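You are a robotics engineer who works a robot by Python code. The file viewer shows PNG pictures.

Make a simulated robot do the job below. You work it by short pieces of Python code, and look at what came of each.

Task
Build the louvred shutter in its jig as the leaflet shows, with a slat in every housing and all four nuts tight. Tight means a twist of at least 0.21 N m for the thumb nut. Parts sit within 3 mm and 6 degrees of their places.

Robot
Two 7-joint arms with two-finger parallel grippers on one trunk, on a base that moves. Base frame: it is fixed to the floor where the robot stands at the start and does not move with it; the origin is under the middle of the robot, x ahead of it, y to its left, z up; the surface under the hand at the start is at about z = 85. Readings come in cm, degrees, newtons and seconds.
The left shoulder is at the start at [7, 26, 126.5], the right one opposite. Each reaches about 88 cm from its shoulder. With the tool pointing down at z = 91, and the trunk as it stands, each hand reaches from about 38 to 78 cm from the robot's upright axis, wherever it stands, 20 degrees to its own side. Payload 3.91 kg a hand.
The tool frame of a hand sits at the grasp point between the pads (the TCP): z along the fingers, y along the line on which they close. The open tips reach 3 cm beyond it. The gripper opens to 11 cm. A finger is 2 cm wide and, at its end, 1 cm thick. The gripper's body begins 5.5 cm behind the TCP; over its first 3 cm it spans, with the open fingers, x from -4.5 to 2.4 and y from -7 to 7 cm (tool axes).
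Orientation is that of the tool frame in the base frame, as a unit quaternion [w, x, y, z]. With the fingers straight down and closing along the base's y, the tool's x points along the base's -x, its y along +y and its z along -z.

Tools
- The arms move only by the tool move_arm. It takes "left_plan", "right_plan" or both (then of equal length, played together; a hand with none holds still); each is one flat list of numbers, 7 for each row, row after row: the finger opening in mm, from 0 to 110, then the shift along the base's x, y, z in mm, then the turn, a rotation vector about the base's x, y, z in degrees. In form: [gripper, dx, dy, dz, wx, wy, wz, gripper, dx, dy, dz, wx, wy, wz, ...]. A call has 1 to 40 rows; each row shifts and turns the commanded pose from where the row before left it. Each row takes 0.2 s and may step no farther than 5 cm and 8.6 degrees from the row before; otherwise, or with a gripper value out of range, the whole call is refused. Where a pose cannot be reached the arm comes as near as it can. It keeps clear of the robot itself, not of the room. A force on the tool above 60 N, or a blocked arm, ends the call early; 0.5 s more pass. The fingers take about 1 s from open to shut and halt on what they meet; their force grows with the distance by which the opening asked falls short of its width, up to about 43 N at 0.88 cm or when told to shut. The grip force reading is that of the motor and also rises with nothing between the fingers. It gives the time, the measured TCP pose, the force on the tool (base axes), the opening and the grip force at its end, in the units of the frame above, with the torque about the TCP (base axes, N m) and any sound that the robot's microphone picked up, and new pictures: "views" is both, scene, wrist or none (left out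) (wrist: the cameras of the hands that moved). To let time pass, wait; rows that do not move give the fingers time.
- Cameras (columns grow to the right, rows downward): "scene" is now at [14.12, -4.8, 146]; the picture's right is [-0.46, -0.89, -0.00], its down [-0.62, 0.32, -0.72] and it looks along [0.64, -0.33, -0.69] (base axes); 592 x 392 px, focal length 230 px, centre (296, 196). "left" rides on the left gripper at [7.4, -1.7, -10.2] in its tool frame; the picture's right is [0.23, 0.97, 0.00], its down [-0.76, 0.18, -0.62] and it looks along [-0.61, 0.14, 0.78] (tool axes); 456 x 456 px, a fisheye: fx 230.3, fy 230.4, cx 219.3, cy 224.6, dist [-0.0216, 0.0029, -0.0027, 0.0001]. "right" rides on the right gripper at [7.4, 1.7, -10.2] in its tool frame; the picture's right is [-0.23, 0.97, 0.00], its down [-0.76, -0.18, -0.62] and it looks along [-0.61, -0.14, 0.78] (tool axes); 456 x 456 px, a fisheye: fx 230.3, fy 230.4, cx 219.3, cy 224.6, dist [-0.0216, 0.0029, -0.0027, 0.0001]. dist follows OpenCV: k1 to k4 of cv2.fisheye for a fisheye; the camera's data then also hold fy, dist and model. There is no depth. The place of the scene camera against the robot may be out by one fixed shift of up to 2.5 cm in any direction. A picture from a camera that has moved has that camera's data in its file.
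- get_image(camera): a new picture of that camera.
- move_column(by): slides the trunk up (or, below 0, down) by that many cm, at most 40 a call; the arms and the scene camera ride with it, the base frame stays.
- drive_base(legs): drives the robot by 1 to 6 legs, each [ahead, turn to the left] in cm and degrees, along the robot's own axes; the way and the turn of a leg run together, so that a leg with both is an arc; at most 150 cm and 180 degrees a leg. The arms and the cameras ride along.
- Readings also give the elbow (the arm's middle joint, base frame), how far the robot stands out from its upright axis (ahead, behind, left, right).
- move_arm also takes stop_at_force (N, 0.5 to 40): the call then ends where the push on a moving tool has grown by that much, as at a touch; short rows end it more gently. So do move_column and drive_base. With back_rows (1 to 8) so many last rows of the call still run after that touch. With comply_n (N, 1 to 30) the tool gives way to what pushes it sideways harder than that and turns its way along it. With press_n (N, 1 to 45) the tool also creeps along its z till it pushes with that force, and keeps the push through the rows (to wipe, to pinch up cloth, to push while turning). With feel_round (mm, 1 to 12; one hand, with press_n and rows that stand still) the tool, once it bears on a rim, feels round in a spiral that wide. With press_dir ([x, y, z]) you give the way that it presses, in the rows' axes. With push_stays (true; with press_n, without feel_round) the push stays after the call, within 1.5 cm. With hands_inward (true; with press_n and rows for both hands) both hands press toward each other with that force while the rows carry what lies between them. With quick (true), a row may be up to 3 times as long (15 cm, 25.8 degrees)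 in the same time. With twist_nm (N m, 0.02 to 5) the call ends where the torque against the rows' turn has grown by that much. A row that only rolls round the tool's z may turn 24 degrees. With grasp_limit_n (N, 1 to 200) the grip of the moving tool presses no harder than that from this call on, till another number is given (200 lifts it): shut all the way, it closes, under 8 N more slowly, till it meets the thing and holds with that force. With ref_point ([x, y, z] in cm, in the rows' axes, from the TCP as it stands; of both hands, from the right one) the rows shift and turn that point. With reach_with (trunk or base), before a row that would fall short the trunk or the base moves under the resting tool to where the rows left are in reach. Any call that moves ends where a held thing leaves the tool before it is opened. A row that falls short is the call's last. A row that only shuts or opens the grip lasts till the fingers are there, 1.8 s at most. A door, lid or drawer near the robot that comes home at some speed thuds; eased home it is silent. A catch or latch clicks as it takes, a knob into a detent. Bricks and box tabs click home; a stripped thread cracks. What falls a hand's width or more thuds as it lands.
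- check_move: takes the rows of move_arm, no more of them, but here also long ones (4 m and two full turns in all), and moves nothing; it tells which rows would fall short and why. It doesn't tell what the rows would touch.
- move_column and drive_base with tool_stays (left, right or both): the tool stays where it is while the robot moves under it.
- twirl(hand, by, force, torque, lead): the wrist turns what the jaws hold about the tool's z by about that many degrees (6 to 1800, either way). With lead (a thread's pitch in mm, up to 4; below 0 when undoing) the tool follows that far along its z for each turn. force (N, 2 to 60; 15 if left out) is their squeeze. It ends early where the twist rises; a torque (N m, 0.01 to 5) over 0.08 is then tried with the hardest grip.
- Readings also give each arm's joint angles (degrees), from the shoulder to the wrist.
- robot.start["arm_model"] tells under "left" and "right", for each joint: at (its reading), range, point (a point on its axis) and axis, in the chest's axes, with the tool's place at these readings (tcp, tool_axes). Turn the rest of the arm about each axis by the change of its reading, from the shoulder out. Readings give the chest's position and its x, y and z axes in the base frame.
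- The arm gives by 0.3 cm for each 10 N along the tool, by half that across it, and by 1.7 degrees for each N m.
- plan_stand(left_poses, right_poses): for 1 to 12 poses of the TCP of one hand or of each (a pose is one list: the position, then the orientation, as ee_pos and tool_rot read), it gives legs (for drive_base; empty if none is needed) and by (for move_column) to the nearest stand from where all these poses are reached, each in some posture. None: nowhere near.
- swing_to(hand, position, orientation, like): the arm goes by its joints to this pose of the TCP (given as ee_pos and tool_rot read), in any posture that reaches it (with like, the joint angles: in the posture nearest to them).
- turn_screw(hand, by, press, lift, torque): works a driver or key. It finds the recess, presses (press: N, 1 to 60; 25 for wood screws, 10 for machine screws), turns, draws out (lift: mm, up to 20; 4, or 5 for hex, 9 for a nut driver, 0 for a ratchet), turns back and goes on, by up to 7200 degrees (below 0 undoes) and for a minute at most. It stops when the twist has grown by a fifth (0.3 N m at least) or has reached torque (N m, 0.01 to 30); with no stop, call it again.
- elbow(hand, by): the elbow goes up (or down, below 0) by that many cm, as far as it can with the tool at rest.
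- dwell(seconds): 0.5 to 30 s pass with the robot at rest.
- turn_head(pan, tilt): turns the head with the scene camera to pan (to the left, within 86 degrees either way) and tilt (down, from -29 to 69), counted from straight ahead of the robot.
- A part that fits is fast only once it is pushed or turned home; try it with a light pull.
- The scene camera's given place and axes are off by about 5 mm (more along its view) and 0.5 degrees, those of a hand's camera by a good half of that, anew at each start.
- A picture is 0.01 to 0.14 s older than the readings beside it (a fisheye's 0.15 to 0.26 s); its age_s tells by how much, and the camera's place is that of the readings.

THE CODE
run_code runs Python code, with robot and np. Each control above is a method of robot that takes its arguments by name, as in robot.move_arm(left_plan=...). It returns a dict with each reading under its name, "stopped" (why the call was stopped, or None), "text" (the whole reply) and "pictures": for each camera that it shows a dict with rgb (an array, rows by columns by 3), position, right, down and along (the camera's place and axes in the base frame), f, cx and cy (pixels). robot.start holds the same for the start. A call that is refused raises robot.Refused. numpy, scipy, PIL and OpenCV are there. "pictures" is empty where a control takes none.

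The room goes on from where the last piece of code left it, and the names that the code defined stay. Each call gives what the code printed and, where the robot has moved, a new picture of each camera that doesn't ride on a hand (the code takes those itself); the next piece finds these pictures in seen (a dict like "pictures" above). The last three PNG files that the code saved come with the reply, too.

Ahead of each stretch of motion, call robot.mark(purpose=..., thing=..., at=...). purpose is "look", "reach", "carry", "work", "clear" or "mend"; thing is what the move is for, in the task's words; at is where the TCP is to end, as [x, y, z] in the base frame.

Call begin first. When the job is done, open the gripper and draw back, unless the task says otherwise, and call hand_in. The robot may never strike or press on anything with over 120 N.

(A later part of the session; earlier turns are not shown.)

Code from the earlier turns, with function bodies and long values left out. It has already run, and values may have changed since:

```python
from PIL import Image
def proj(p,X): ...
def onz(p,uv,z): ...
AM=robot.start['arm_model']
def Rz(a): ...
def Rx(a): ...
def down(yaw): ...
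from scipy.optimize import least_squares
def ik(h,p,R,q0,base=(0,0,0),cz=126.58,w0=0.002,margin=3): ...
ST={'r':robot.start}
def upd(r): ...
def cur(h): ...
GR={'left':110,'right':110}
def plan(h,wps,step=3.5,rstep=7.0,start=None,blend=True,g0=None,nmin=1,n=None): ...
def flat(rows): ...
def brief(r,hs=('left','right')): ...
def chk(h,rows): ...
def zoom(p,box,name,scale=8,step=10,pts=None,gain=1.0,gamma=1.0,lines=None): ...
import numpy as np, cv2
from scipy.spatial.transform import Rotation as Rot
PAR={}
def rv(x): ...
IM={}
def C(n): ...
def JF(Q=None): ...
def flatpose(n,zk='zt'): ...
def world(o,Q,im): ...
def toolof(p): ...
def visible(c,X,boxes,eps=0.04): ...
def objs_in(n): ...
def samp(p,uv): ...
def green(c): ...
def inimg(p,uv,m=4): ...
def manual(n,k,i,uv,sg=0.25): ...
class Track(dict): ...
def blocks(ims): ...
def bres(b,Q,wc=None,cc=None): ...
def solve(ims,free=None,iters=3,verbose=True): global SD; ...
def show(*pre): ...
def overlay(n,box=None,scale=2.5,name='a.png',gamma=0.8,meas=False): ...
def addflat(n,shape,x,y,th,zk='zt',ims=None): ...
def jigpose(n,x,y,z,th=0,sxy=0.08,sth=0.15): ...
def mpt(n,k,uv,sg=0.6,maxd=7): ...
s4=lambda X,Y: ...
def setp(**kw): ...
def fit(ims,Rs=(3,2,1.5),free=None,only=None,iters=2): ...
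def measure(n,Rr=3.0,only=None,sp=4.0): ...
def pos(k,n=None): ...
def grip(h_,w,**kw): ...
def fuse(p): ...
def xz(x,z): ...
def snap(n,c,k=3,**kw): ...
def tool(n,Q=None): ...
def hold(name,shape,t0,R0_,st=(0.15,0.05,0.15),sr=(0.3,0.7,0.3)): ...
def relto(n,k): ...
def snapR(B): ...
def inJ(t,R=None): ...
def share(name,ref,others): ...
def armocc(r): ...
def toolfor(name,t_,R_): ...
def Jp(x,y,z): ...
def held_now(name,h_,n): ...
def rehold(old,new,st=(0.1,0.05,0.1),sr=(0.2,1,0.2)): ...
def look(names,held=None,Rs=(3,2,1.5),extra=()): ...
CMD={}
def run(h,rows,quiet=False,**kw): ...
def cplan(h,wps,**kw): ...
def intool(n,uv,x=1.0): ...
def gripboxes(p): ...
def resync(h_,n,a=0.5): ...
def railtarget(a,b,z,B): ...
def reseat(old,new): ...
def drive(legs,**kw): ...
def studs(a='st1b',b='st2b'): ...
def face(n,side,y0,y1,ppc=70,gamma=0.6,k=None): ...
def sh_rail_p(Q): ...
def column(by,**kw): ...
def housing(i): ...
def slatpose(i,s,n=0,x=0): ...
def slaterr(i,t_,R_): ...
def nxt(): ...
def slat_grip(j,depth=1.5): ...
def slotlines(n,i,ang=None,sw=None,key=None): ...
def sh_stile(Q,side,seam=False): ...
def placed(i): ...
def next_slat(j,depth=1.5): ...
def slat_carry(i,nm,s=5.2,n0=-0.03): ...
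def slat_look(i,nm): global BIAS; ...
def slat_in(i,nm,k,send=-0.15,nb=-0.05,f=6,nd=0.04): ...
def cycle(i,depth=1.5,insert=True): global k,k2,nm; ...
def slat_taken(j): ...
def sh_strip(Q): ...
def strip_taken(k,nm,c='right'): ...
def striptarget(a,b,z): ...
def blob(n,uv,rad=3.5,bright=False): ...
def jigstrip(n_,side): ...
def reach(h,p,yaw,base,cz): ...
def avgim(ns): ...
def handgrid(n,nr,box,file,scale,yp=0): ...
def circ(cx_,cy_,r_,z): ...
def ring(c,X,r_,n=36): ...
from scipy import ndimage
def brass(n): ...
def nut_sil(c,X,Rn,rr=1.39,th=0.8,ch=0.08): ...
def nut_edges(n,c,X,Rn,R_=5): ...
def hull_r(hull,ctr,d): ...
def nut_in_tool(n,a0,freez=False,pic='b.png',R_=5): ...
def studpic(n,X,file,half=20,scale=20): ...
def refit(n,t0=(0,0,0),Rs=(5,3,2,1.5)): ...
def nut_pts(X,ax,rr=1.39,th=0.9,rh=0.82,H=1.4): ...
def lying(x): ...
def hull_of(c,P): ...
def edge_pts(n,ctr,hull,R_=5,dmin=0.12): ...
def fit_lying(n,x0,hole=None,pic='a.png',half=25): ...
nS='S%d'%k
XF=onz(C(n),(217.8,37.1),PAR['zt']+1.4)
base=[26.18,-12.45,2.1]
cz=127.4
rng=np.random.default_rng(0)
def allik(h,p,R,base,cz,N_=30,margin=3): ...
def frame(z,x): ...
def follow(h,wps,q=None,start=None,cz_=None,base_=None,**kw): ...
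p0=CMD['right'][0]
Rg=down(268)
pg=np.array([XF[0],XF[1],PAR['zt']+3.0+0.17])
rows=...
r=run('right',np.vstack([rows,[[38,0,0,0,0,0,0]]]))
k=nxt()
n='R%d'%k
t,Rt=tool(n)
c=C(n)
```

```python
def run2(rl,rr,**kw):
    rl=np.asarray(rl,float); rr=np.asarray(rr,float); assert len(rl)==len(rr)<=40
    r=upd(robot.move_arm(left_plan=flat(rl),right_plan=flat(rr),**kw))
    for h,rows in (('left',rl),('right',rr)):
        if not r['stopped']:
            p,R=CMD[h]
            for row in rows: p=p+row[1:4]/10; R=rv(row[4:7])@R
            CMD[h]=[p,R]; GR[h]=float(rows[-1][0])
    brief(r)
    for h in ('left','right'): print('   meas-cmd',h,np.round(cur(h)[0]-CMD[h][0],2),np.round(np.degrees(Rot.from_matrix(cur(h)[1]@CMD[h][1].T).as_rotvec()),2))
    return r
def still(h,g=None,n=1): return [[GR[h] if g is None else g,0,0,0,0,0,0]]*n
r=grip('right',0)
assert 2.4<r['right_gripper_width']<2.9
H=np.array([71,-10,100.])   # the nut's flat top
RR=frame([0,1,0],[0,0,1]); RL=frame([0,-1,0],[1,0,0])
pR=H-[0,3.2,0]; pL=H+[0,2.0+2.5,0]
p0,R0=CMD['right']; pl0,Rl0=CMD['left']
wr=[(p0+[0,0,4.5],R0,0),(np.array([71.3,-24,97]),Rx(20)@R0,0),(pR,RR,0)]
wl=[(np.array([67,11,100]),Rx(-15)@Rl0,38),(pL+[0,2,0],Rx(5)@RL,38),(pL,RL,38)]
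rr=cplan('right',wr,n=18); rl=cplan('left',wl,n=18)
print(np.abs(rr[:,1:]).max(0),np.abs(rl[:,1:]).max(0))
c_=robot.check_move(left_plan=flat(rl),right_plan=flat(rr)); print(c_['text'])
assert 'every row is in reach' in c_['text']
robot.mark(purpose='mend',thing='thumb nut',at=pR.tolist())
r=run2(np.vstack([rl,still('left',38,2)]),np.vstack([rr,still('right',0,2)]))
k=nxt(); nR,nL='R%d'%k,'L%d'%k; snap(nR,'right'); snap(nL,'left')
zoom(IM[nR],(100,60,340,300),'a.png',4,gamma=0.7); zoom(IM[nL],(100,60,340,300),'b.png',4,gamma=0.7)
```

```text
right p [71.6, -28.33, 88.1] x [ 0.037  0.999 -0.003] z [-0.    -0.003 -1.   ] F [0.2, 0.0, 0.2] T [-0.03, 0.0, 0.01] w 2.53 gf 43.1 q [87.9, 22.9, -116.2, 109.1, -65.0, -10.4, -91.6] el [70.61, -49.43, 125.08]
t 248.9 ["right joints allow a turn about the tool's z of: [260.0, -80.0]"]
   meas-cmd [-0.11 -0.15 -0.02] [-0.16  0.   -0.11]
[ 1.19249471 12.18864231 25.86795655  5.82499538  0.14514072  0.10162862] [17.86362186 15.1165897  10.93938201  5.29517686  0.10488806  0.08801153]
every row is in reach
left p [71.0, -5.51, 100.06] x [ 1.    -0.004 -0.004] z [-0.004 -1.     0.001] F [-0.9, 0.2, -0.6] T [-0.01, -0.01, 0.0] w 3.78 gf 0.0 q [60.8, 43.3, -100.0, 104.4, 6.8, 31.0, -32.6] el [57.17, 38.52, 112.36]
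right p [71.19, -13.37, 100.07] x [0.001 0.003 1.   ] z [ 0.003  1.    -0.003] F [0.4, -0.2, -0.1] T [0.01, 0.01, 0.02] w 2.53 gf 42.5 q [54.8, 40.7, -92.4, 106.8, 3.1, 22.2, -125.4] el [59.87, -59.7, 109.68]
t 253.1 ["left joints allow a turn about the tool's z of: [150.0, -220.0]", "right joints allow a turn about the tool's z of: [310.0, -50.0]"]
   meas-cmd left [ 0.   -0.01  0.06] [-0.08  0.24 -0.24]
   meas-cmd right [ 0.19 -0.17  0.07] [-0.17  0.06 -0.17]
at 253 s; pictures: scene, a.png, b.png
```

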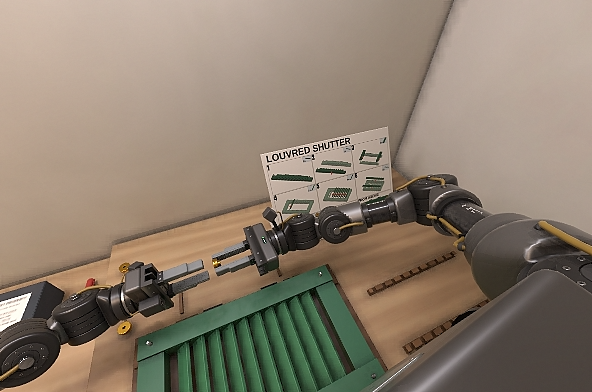

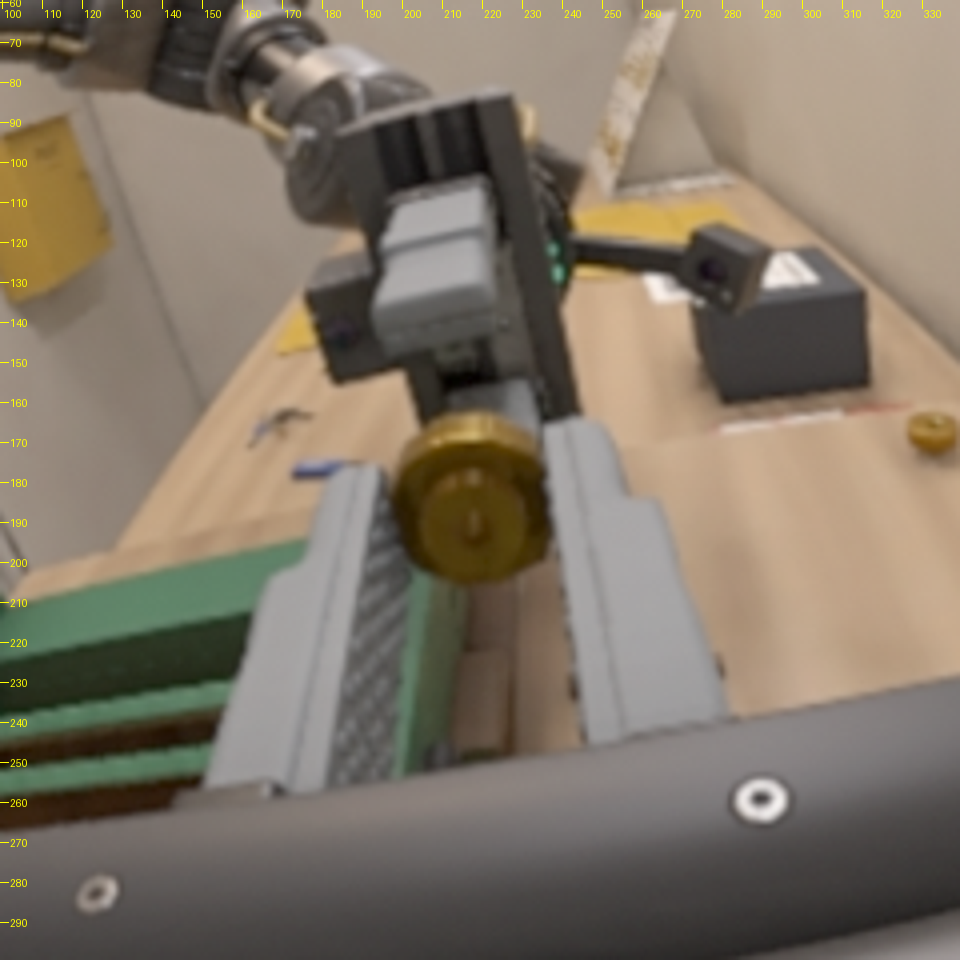

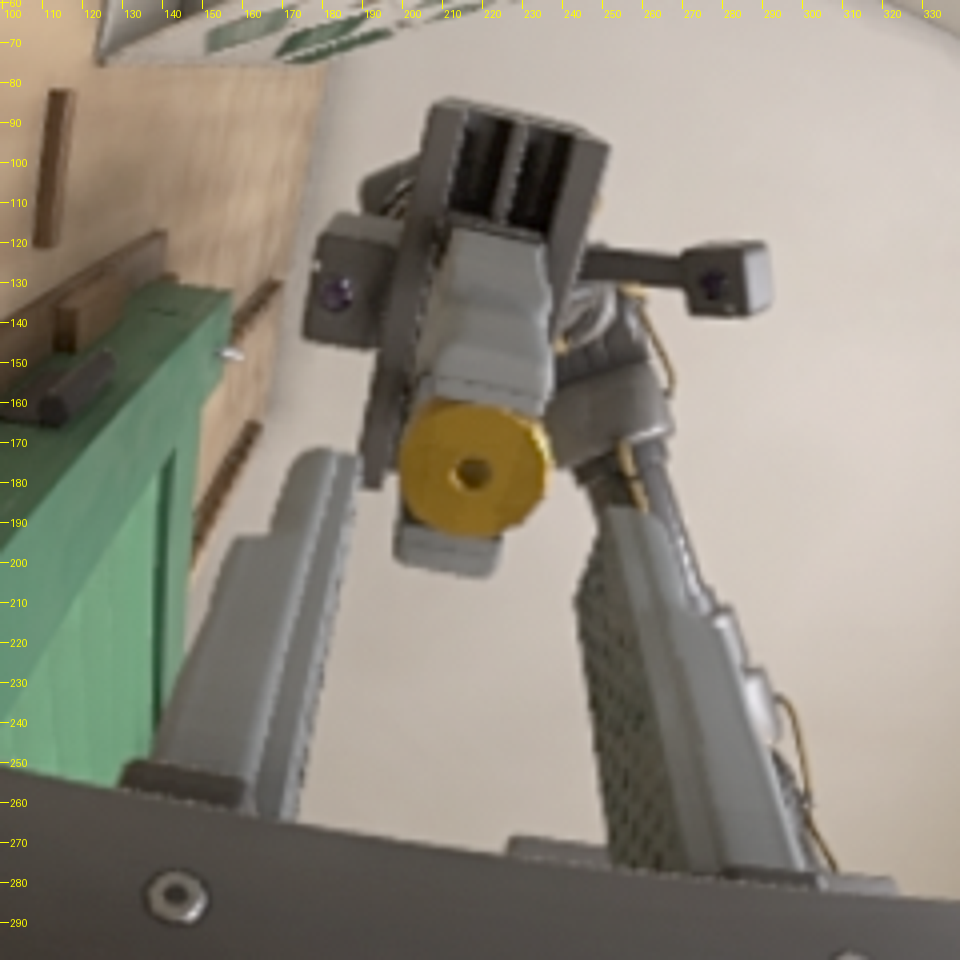

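```python
def camT(n):
    "camera n in its own tool frame"
    c=dict(C(n)); t,Rt=tool(n); c.update(position=Rt.T@(c['position']-t),right=Rt.T@c['right'],down=Rt.T@c['down'],along=Rt.T@c['along']); return c
cL,cR=camT(nL),camT(nR); print(cL['position'],cR['position'])
hL=blob(nL,(217.2,177.2),7); lensR=blob(nL,(278,130.5),5); lensL=blob(nR,(277.5,127),5); print(hL,lensR,lensL)
tL,RL_=tool(nL); tR,RR_=tool(nR); Rrel=RL_.T@RR_; trel=RL_.T@(tR-tL); print('readings',trel)
def f(x):
    t=x[:3]; Rr=rv(x[3:6])@Rrel; a=x[6:9]
    return np.r_[(proj(cL,t+Rr@a)-hL)/0.3,(proj(cL,t+Rr@cR['position'])-lensR)/0.7,(proj(cR,Rr.T@(cL['position']-t))-lensL)/0.7,(t-trel)/0.2,x[3:6]/0.2,(a-[0.04,0,3.2])/[0.05,0.02,0.08]]
s=least_squares(f,np.r_[trel,0,0,0,0.04,0,3.2]); x=s.x; print(np.round(x,3),np.round(s.fun,1))
aL=x[:3]+rv(x[3:6])@Rrel@x[6:9]; print('flat top in left tool',aL)
a2=nut_in_tool(nL,aL,freez=False,pic='a.png')
zoom(IM[nL],(190,150,245,205),'b.png',16,lines=[[tuple(proj(cL,aL+[r_*np.cos(a),r_*np.sin(a),0])) for a in np.linspace(0,2*np.pi,49)] for r_ in (0.31,1.37)])
```

```text
[ 7.42154129 -1.63335933 -9.99643165] [  7.06081071   1.68683987 -10.54372361]
[217.81999185 178.0429033 ] [277.25278952 130.69194488] [276.58769723 127.44650505]
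readings [1.79987268e-01 3.35079477e-03 7.90255672e+00]
[ 1.860e-01 -3.500e-02  7.761e+00 -2.130e-01 -5.400e-02  0.000e+00
  1.100e-02 -2.000e-03  3.209e+00] [ 0.3 -0.1 -1.3 -0.4  0.5  0.3  0.  -0.2 -0.7 -1.1 -0.3  0.  -0.6 -0.1
  0.1]
flat top in left tool [ 0.17758536 -0.04342658  4.55174159]
nut top in tool [ 0.088 -0.073  4.552] r 1.304 th 0.681 n 60 rms 0.7
at 253 s; pictures: a.png, b.png
```

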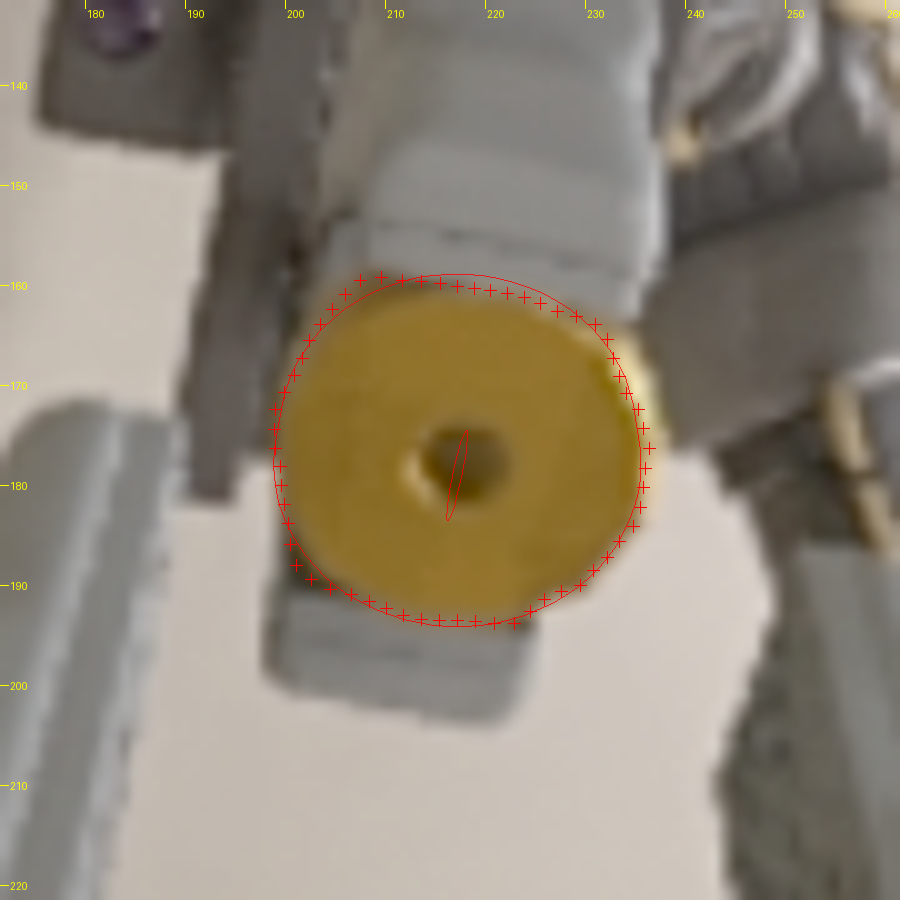

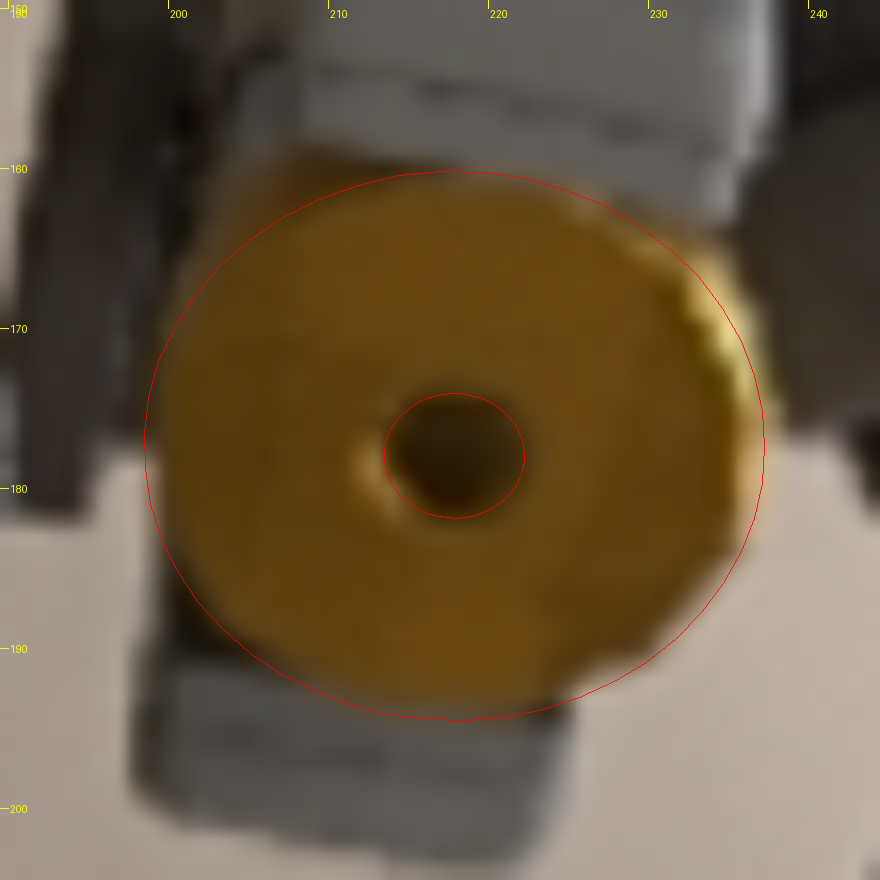

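```python
d=RL_@(aL-[0,0,2.0])*10; print(d)
rows=[[38,d[0]*0.7,d[1]*0.25,d[2],0,0,0],[38,d[0]*0.3,d[1]*0.3,0,0,0,0],[38,0,d[1]*0.25,0,0,0,0],[38,0,d[1]*0.2,0,0,0,0]]+still('left',38,2)
r=run('left',rows,stop_at_force=4)
k=nxt(); nR,nL='R%d'%k,'L%d'%k; snap(nR,'right'); snap(nL,'left')
def mutual(nR,nL,aR=(0.02,0,3.2)):
    tL,RL_=tool(nL); tR,RR_=tool(nR); Rrel=RL_.T@RR_; trel=RL_.T@(tR-tL); print('readings',trel)
    hL=blob(nL,proj(cL,trel+Rrel@np.array(aR)),8); lensR=blob(nL,proj(cL,trel+Rrel@cR['position']),6); lensL=blob(nR,proj(cR,Rrel.T@(cL['position']-trel)),6); print(hL,lensR,lensL)
    def f(x):
        t=x[:3]; Rr=rv(x[3:6])@Rrel; a=x[6:9]
        return np.r_[(proj(cL,t+Rr@a)-hL)/0.3,(proj(cL,t+Rr@cR['position'])-lensR)/0.7,(proj(cR,Rr.T@(cL['position']-t))-lensL)/0.7,(t-trel)/0.2,x[3:6]/0.2,(a-aR)/[0.05,0.02,0.08]]
    s=least_squares(f,np.r_[trel,0,0,0,aR]); x=s.x; print(np.round(x,3),np.round(s.fun,1))
    return x[:3]+rv(x[3:6])@Rrel@x[6:9]
aL=mutual(nR,nL); print(aL)
zoom(IM[nR],(140,100,300,260),'a.png',5,gamma=0.7); zoom(IM[nL],(160,130,280,250),'b.png',7,gamma=0.7,lines=[[tuple(proj(cL,aL+[r_*np.cos(a),r_*np.sin(a),0])) for a in np.linspace(0,2*np.pi,49)] for r_ in (0.31,1.37)])
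```

```text
[  1.65228667 -25.52560105  -0.44090405]
left p [71.22, -8.35, 100.03] x [ 1.    -0.004 -0.004] z [-0.004 -1.     0.   ] F [-0.4, -0.2, 0.4] T [-0.02, 0.02, 0.0] w 3.78 gf 0.1 q [60.4, 39.9, -99.3, 103.8, 6.4, 28.1, -32.5] el [58.29, 36.57, 111.63]
t 254.7 ["left joints allow a turn about the tool's z of: [150.0, -220.0]"]
   meas-cmd [ 0.05 -0.3   0.07] [-0.    0.24 -0.24]
readings [-0.02717338  0.03819328  5.13707504]
[218.16526706 200.14293318] [282.60709427 138.86644733] [282.68364036 133.00957725]
[ 0.019  0.04   5.103 -0.301 -0.216  0.023  0.007 -0.     3.196] [ 0.1  0.  -1.1 -1.3  1.1  0.9  0.2  0.  -0.2 -1.5 -1.1  0.1 -0.3 -0.
 -0. ]
[0.01426278 0.01932738 1.90656089]
at 255 s; pictures: scene, a.png, b.png
```

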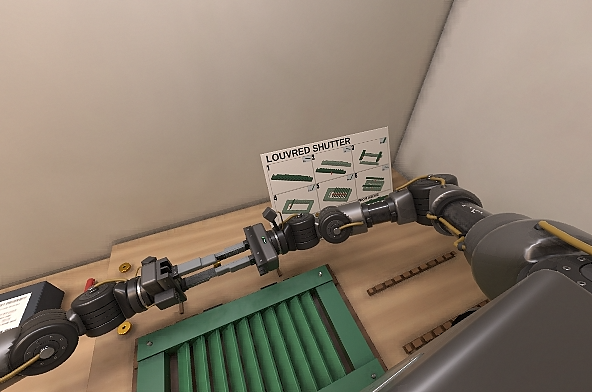

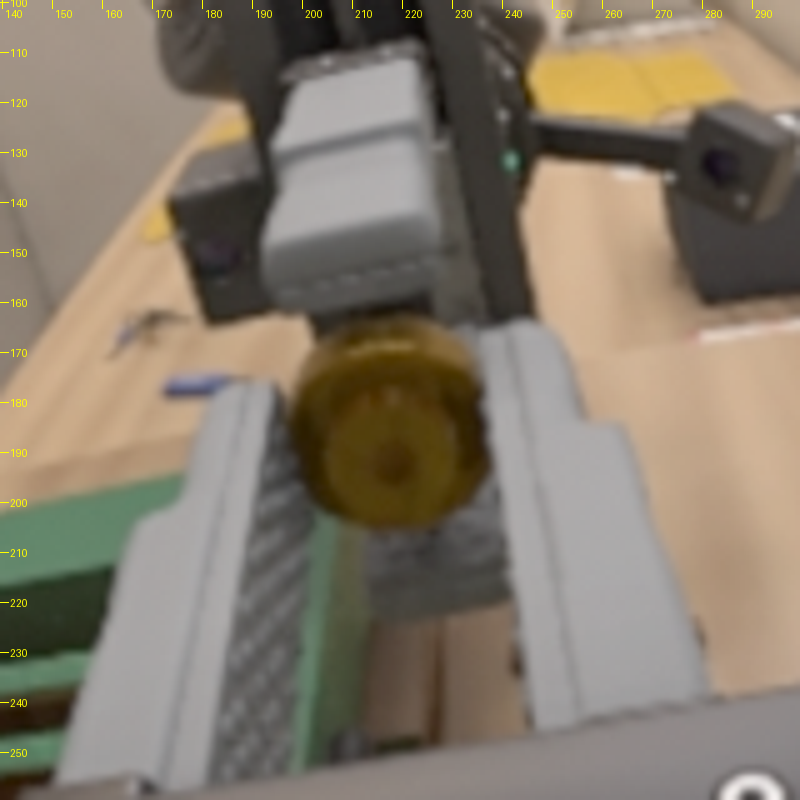

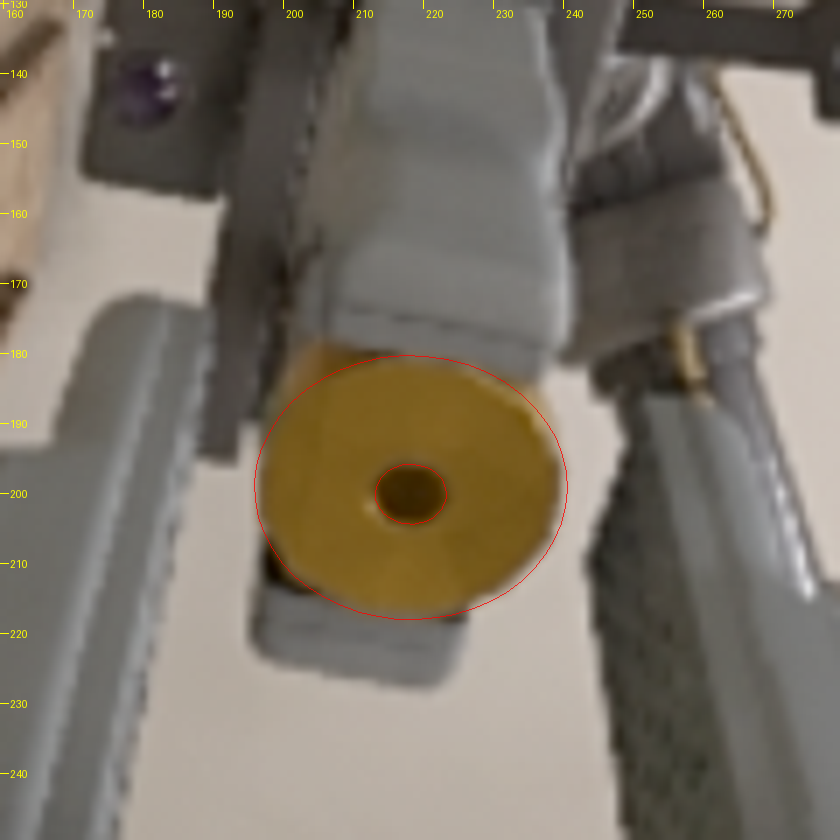

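```python
r=grip('left',0)
assert 2.4<r['left_gripper_width']<2.9, r['left_gripper_width']
r=grip('right',40)
k=nxt(); nR,nL='R%d'%k,'L%d'%k; snap(nR,'right'); snap(nL,'left')
aL=mutual(nR,nL); print(aL)
zoom(IM[nR],(140,100,300,260),'a.png',5,gamma=0.7); zoom(IM[nL],(160,130,280,250),'b.png',7,gamma=0.7,lines=[[tuple(proj(cL,aL+[r_*np.cos(a),r_*np.sin(a),0])) for a in np.linspace(0,2*np.pi,49)] for r_ in (0.31,1.37)])
```

```text
left p [71.13, -8.21, 100.0] x [ 1.    -0.004 -0.004] z [-0.004 -1.     0.001] F [0.6, -1.1, 1.3] T [-0.01, -0.01, 0.01] w 2.5 gf 42.9 q [60.3, 40.0, -99.3, 104.0, 6.5, 28.1, -32.6] el [58.29, 36.57, 111.63]
t 255.3 ["left joints allow a turn about the tool's z of: [150.0, -220.0]"]
   meas-cmd [-0.04 -0.16  0.04] [-0.08  0.24 -0.24]
right p [71.13, -13.35, 100.0] x [0.001 0.003 1.   ] z [ 0.001  1.    -0.003] F [-0.3, -0.2, -0.4] T [0.01, -0.03, -0.02] w 4.01 gf 0.0 q [55.0, 40.7, -92.4, 107.0, 2.9, 22.0, -125.3] el [60.01, -59.88, 109.69]
t 255.9 ["right joints allow a turn about the tool's z of: [310.0, -50.0]"]
   meas-cmd [ 0.13 -0.15  0.  ] [-0.17  0.06 -0.06]
readings [-0.02805972  0.06987608  5.17119799]
[217.12857746 199.68616005] [284.09795203 137.38429372] [282.18846645 134.03258832]
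[ 1.840e-01  4.000e-03  4.894e+00 -3.090e-01 -2.200e-02  4.000e-03
 -4.600e-02 -3.000e-03  3.209e+00] [ 0.5 -0.  -2.3 -0.3  0.6  0.1  1.1 -0.3 -1.4 -1.5 -0.1  0.  -1.3 -0.2
  0.1]
[ 0.17278423 -0.07242494  1.68523748]
at 256 s; pictures: scene, a.png, b.png
```

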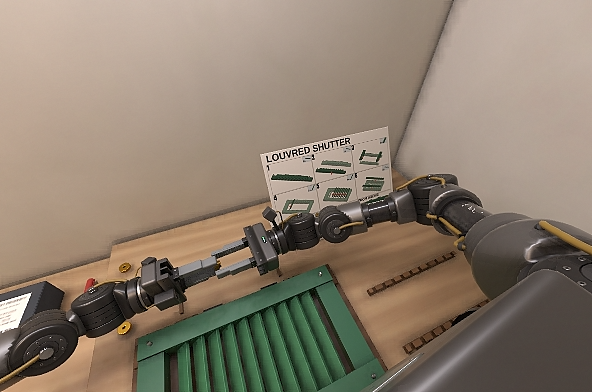

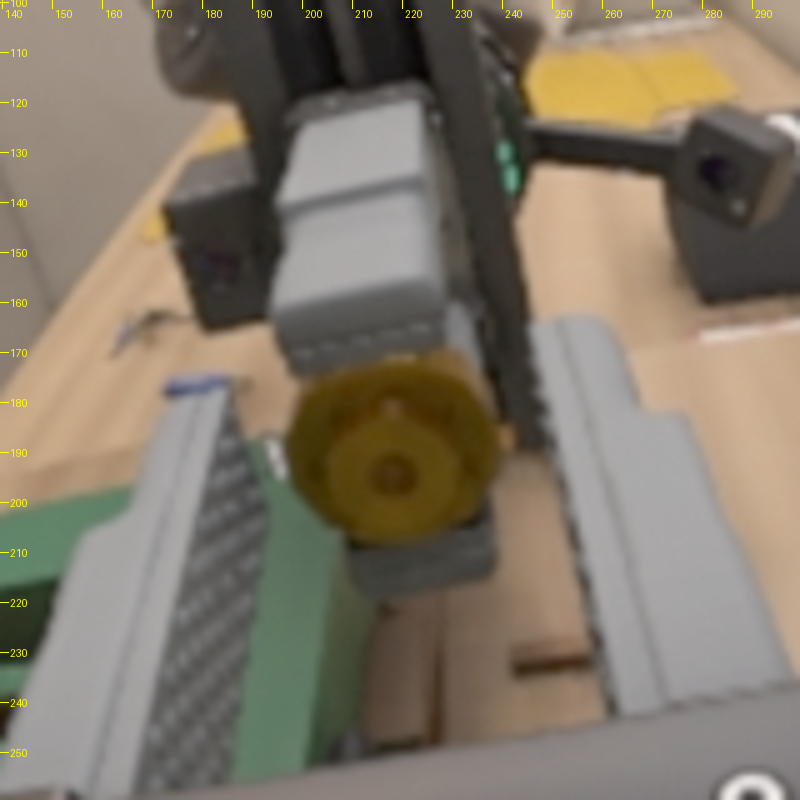

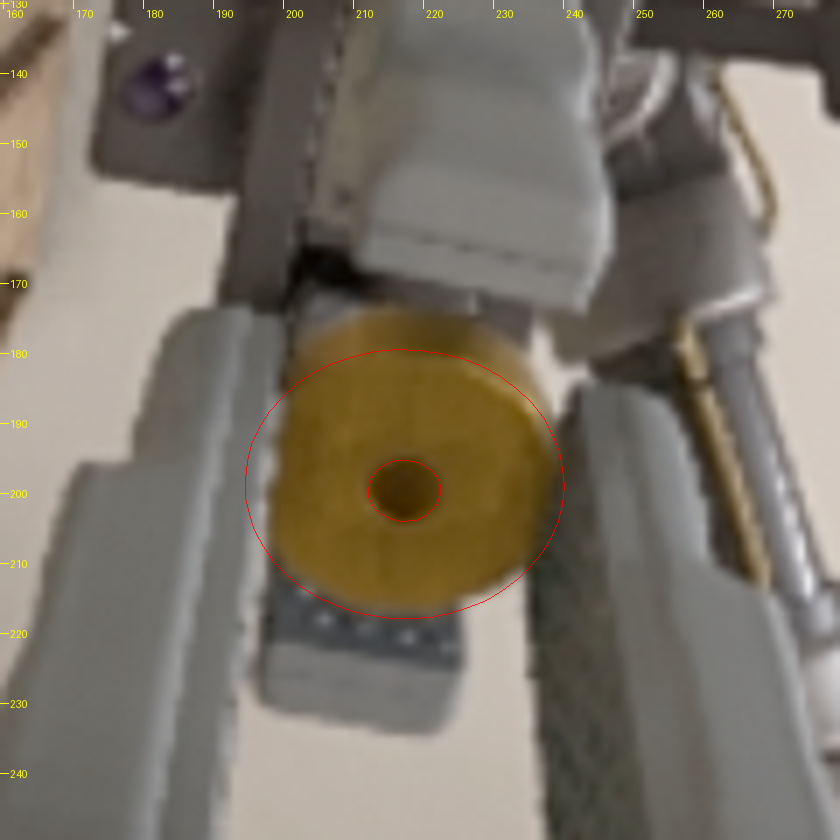

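```python
S=studs('st1d','st2d'); aN=np.array([0.02,0,1.93])
pl0,Rl0=CMD['left']; p0,R0=CMD['right']
YL=338
pe=np.array([S['FL'][0],S['FL'][1],98.3])
# part along the axis first
n0=2
rl0=cplan('left',[(pl0+[0,2.0,0],Rl0,0)],n=n0); rr0=cplan('right',[(p0+[0,-3.0,0],R0,40)],n=n0)
Rmid=Rx(60)@Rl0@Rz(-55)
wl=[(np.array([68,0,102]),Rmid,0),(pe+[0,0,2.5],down(YL-40),0),(pe,down(YL),0)]
wr=[(np.array([68,-24,102]),Rx(-45)@R0,40),(np.array([64,-37,103]),down(245),40),(np.array([62,-55,103]),down(175),40),(np.array([68,-73,100.5]),down(112),40),(np.array([76,-77.3,97]),down(90),40)]
N_=36
rl=plan('left',wl,start=(pl0+[0,2.0,0],Rl0),n=N_); rr=plan('right',wr,start=(p0+[0,-3.0,0],R0),n=N_)
for rows in (rl,rr): print(np.linalg.norm(rows[:,1:4],axis=1).max(),np.linalg.norm(rows[:,4:],axis=1).max())
rl=np.vstack([rl0,rl,still('left',0,2)]); rr=np.vstack([rr0,rr,still('right',40,2)])
follow('left',wl); follow('right',wr)
c_=robot.check_move(left_plan=flat(rl),right_plan=flat(rr)); print(c_['text'])
```

```text
5.563705837014131 5.392245664121508
31.74885002512518 7.1760257752453676
    [ 68.   0. 102.] [-0.   -0.5  -0.87] q [  97.   38. -106.  126.  -47.    0.   50.] el [ 63.  36. 130.] err 0.0
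    [ 65.2   6.5 100.8] [-0. -0. -1.] q [ 107.   24. -114.  131.  -68.    1.  129.] el [ 66.  28. 136.] err 0.0
    [65.2  6.5 98.3] [-0. -0. -1.] q [ 103.   24. -115.  129.  -67.   -3.  168.] el [ 67.  28. 134.] err 0.0
    [ 68. -24. 102.] [-0.    0.71 -0.71] q [  85.   52.  -99.  128.  -38.    1. -105.] el [ 61. -65. 125.] err 0.0
    [ 64. -37. 103.] [-0. -0. -1.] q [ 108.   41. -110.  141.  -75.    2.  -55.] el [ 64. -60. 136.] err 0.0
    [ 62. -55. 103.] [ 0. -0. -1.] q [ 136.   69. -144.  135.  -72.    3.  -24.] el [ 48. -72. 137.] err 0.01
    [ 68.  -73.  100.5] [-0. -0. -1.] q [ 131.   77. -144.   93.  -76.    8.   -7.] el [ 45. -74. 132.] err 0.0
    [ 76.  -77.3  97. ] [-0. -0. -1.] q [ 110.   62. -141.   65.  -63.   22.    6.] el [ 54. -70. 132.] err 0.0
every row is in reach
at 256 s; pictures: scene
```

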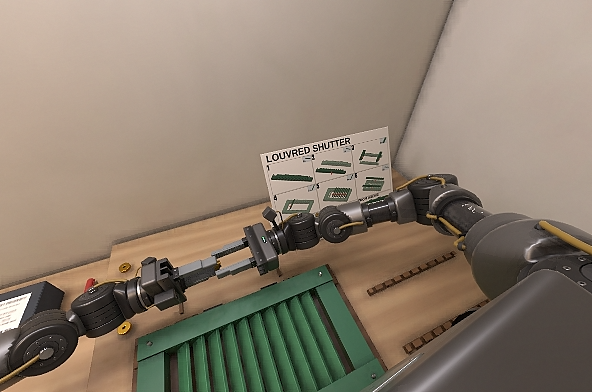

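```python
YL=328
wl=[(np.array([68,0,102]),Rmid,0),(pe+[0,0,2.5],down(YL-40),0),(pe,down(YL),0)]
wr=[(np.array([70,-24,101.5]),Rx(-45)@R0,40),(np.array([69,-37,101]),down(245),40),(np.array([68,-55,101]),down(175),40),(np.array([71,-73,99.5]),down(112),40),(np.array([76,-77.3,97]),down(90),40)]
N_=33
rl=plan('left',wl,start=(pl0+[0,2.0,0],Rl0),n=N_); rr=plan('right',wr,start=(p0+[0,-3.0,0],R0),n=N_)
for rows in (rl,rr): print(np.linalg.norm(rows[:,1:4],axis=1).max(),np.linalg.norm(rows[:,4:],axis=1).max())
rl=np.vstack([rl0,rl,still('left',0,2)]); rr=np.vstack([rr0,rr,still('right',40,2)])
c_=robot.check_move(left_plan=flat(rl),right_plan=flat(rr)); print(c_['text'])
assert 'every row is in reach' in c_['text']
robot.mark(purpose='carry',thing='thumb nut',at=[pe[0],pe[1],94.7])
r=run2(rl,rr); print(r['stands out'])
k=nxt(); nR,nL,nS='R%d'%k,'L%d'%k,'S%d'%k; look({nL:'left',nR:'right',nS:'scene'}); t,Rt=tool(nL); print(t,'stud in tool',Rt.T@(S['FL']-t))
overlay(nR,None,2,name='a.png'); overlay(nL,None,2,name='b.png'); studpic(nL,S['FL'],'c.png')
```

```text
6.644190083787766 5.624435236272374
25.161253057043375 7.84877819167461
every row is in reach
left p [65.24, 6.43, 98.37] x [-0.849  0.529 -0.001] z [-0.001 -0.002 -1.   ] F [0.0, 0.0, -0.3] T [0.01, -0.02, -0.01] w 2.5 gf 42.9 q [103.7, 24.5, -114.6, 130.5, -67.5, -2.5, 158.9] el [66.75, 27.97, 133.76]
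right p [76.02, -77.29, 96.81] x [ 0.    -1.    -0.001] z [ 0.004  0.001 -1.   ] F [0.0, -0.2, -0.1] T [0.0, -0.01, 0.01] w 4.01 gf 0.0 q [104.0, 64.3, -126.3, 62.9, -71.0, 16.1, 1.3] el [53.75, -70.6, 129.47]
t 263.8 ["left joints allow a turn about the tool's z of: [330.0, -10.0]", "right joints allow a turn about the tool's z of: [180.0, -180.0]"]
   meas-cmd left [ 0.02 -0.02  0.07] [-0.11  0.03  0.06]
   meas-cmd right [ 0.02  0.01 -0.19] [ 0.08 -0.24  0.  ]
[53.2, 28.4, 46.5, 76.5]
{'L89': (560, 0.26), 'S89': (683, 0.26)}
L89.tx=-0.12(0.02)  L89.rx=-0.14(0.04)  L89.ty=0.07(0.01)  L89.ry=-0.25(0.05)  L89.tz=-0.17(0.02)  L89.rz=0.00(0.03)
[65.13126721  6.48782101 98.22090996] stud in tool [-0.04913967  0.02900139  6.76929411]
at 264 s; pictures: scene, a.png, b.png, c.png
```

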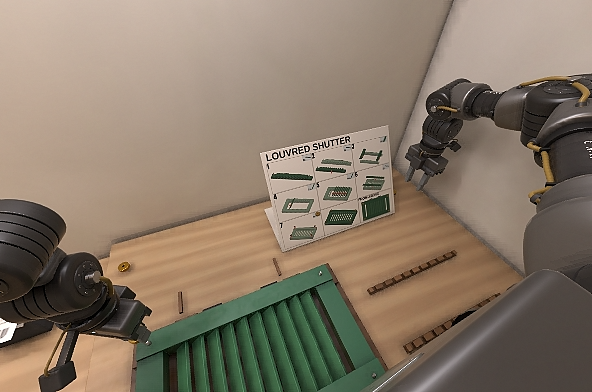

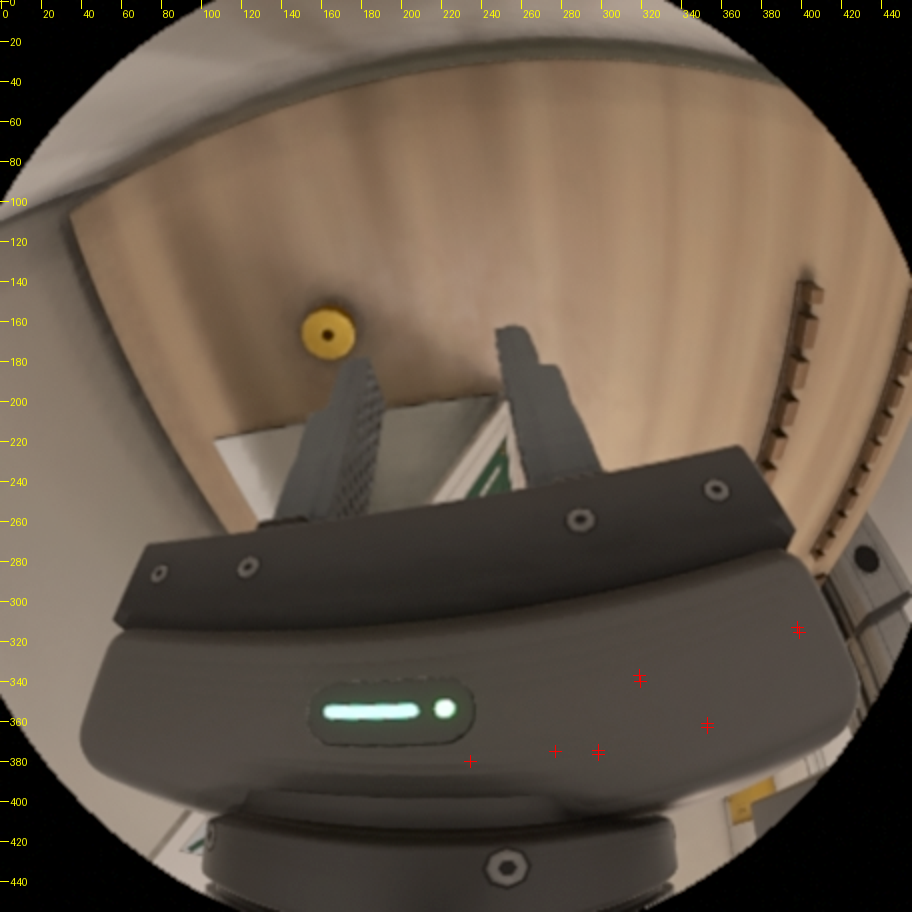

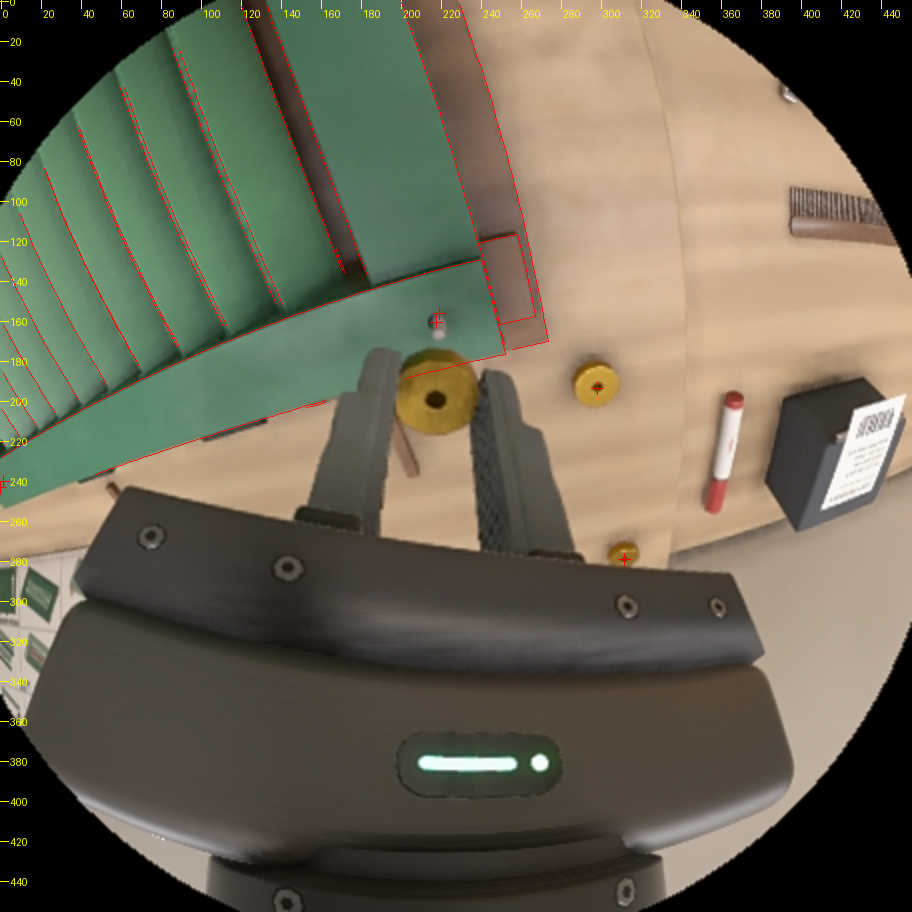

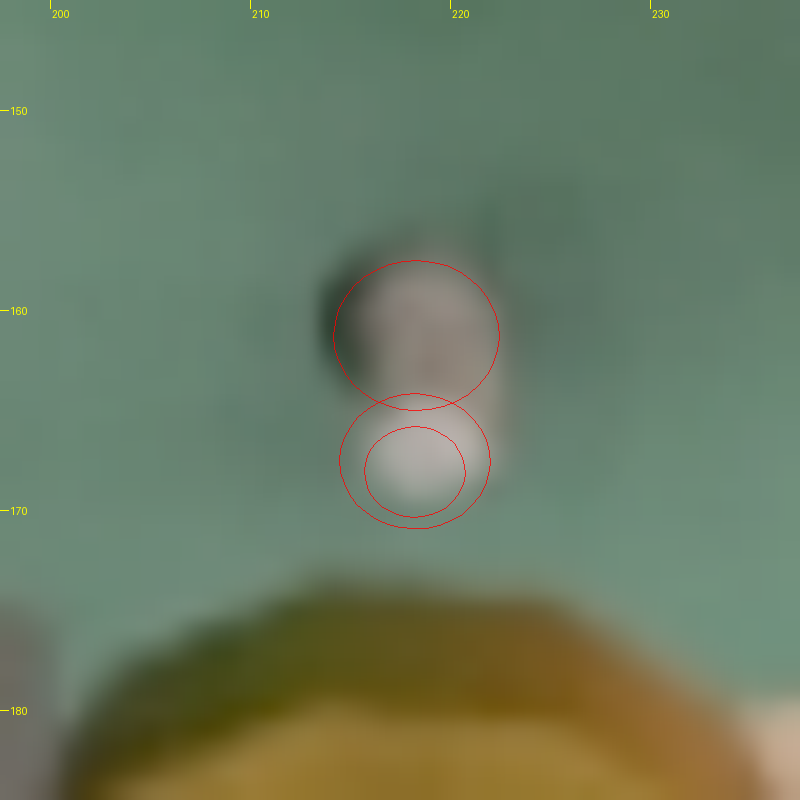

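```python
def greyness(n):
    a=IM[n]['rgb'].astype(float); l=(a/255)**2.2; return l[...,0]/(l[...,1]+0.004)
def stud_hull(c,x,y,ztop,r_):
    a=np.radians(np.arange(0,360,10)); cir=np.stack([np.cos(a),np.sin(a),0*a],1); zb=PAR['zj']+4.2
    return hull_of(c,[cir*r_+[x,y,zb],cir*r_+[x,y,ztop-0.05],cir*(r_-0.05)+[x,y,ztop]])
def stud_fit(ns,X0,pic='a.png',fixz=None,fixr=None):
    x=np.array([X0[0],X0[1],X0[2] if fixz is None else fixz,0.29]); cs={n:C(n) for n in ns}
    for it in range(3):
        E={}
        for n in ns:
            G=greyness(n); ctr,hull=stud_hull(cs[n],*x); out=[]
            u,v=ctr; gy,gx=np.mgrid[-12:13,-12:13]; bg=np.median(ndimage.map_coordinates(G,[v+gy,u+gx],order=1)); hi=np.percentile(ndimage.map_coordinates(G,[v+gy/6,u+gx/6],order=1),70)
            for a in np.radians(np.arange(0,360,10)):
                d=np.array([np.cos(a),np.sin(a)]); r0=hull_r(hull,ctr,d); s=np.arange(max(r0-2.5,0),r0+2.5,0.05); pts=ctr+s[:,None]*d
                I=ndimage.map_coordinates(G,[pts[:,1],pts[:,0]],order=1); th=(hi+bg)/2
                if I[0]<th or I.min()>th: continue
                out.append(pts[np.argmax(I<th)])
            E[n]=np.array(out)
        def f(x):
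            res=[]
            for n in ns:
                ctr,hull=stud_hull(cs[n],*x); res+=[np.linalg.norm(e-ctr)-hull_r(hull,ctr,(e-ctr)/np.linalg.norm(e-ctr)) for e in E[n]]
            return np.r_[res,0 if fixz is None else (x[2]-fixz)*300,0 if fixr is None else (x[3]-fixr)*300]
        s=least_squares(f,x,loss='soft_l1',f_scale=0.3,jac=lambda x:np.stack([(f(x+0.005*e)-f(x-0.005*e))/0.01 for e in np.eye(4)],1)); x=s.x
    print(ns,'stud',np.round(x,3),'d',np.round(x[:3]-X0,3),'rms',np.std(f(x)).round(2))
    if pic:
        W=Image.new('RGB',(400*min(3,len(ns)),400*((len(ns)+2)//3)))
        for i,n in enumerate(ns):
            ctr,hull=stud_hull(cs[n],*x); u,v=np.round(ctr).astype(int); W.paste(zoom(IM[n],(u-12,v-12,u+13,v+13),None,16,step=0,pts=E[n],lines=[[tuple(p) for p in hull]+[tuple(hull[0])]],gamma=0.7),((i%3)*400,(i//3)*400))
        W.save(pic)
    return x
stud_fit(['L89','L75','L74','R75','R74','L82'],S['FL'],'a.png')
stud_fit(['L89'],S['FL'],None); stud_fit(['L75'],S['FL'],None)
stud_fit(['R84','R75','R74'],S['FR'],'b.png'); stud_fit(['R84'],S['FR'],None)
print('hole px',blob(nL,(217,199.5),8))
```

```text
['L89', 'L75', 'L74', 'R75', 'R74', 'L82'] stud [65.168  6.547 91.284  0.29 ] d [-0.048  0.093 -0.168] rms 0.35
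['L89'] stud [65.159  6.557 91.282  0.275] d [-0.057  0.102 -0.17 ] rms 0.23
['L75'] stud [65.133  6.49  91.216  0.301] d [-0.083  0.036 -0.236] rms 0.15
['R84', 'R75', 'R74'] stud [ 63.091 -33.445  91.199   0.319] d [-0.078  0.05  -0.253] rms 0.4
['R84'] stud [ 63.097 -33.453  91.074   0.323] d [-0.072  0.042 -0.378] rms 0.17
hole px [217.51367895 199.52405768]
at 264 s; pictures: a.png, b.png
```

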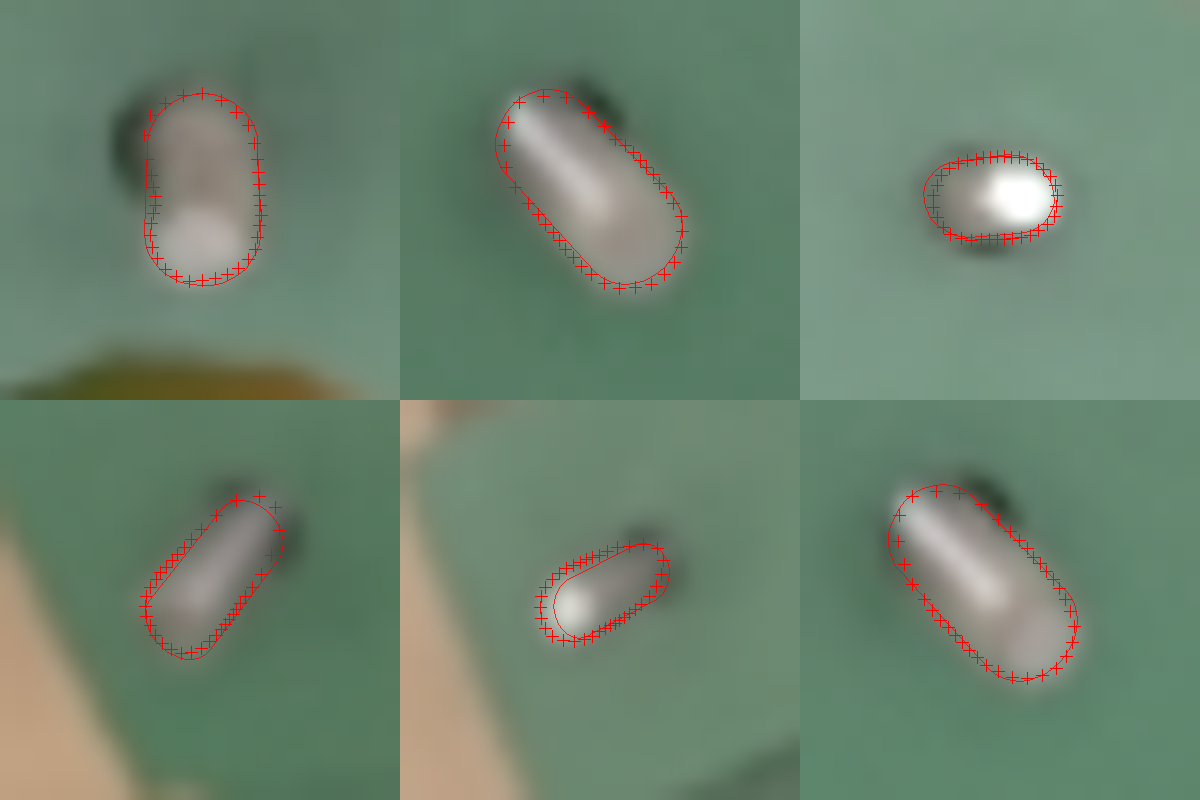

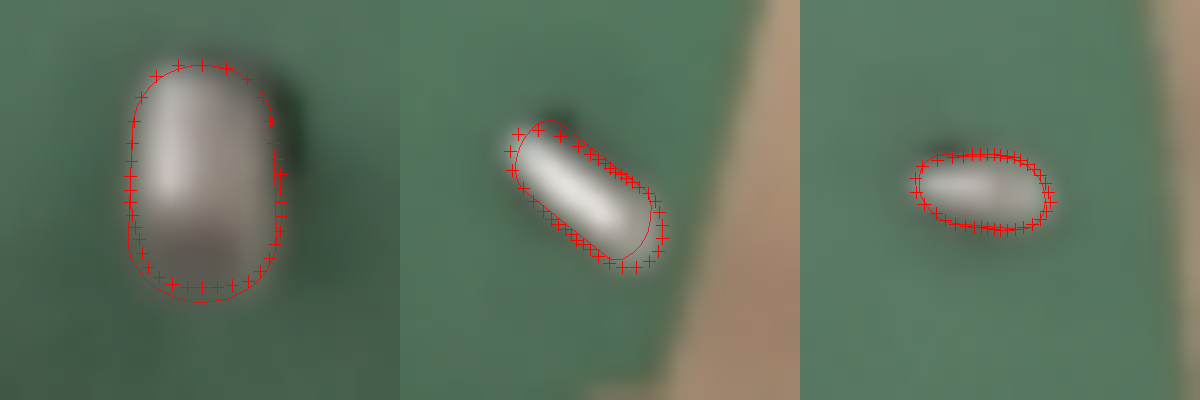

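```python
ST_={'FL':np.array([65.159,6.555,91.27]),'FR':np.array([63.093,-33.45,91.27])}
aN=onz(cL,(217.51,199.52),1.93); print('nut top in tool',aN)
def nutbottom(n,a): t,Rt=tool(n); return t+Rt@(a+[0,0,1.4])
d=(ST_['FL']+[0,0,0.35]-nutbottom(nL,aN))*10; print(d)
rows=[[0,*(d*w),0,0,0] for w in (0.35,0.4,0.25)]+still('left',0,2)
r=run('left',rows)
k=nxt(); nL='L%d'%k; look({nL:'left'}); print('nut bottom - stud',nutbottom(nL,aN)-ST_['FL'])
overlay(nL,(130,90,310,270),5,name='a.png')
```

```text
nut top in tool [ 0.03509846 -0.02824484  1.93      ]
[  0.58798264   0.88496276 -32.70818338]
left p [65.5, 6.48, 95.15] x [-0.852  0.524 -0.002] z [ 0.001 -0.002 -1.   ] F [-1.2, -0.5, 0.1] T [-0.03, 0.0, -0.01] w 2.5 gf 42.4 q [99.2, 24.2, -116.3, 127.9, -66.9, -6.8, 156.9] el [67.68, 27.82, 131.24]
t 264.8 ["left joints allow a turn about the tool's z of: [330.0, -10.0]"]
   meas-cmd [ 0.23 -0.06  0.12] [-0.14 -0.08  0.42]
{'L90': (470, 0.37)}
L90.tx=-0.13(0.03)  L90.rx=-0.08(0.05)  L90.ty=-0.01(0.01)  L90.ry=-0.19(0.07)  L90.tz=-0.20(0.02)  L90.rz=-0.03(0.04)
nut bottom - stud [ 0.17120923 -0.07241041  0.36414007]
at 265 s; pictures: scene, a.png
```

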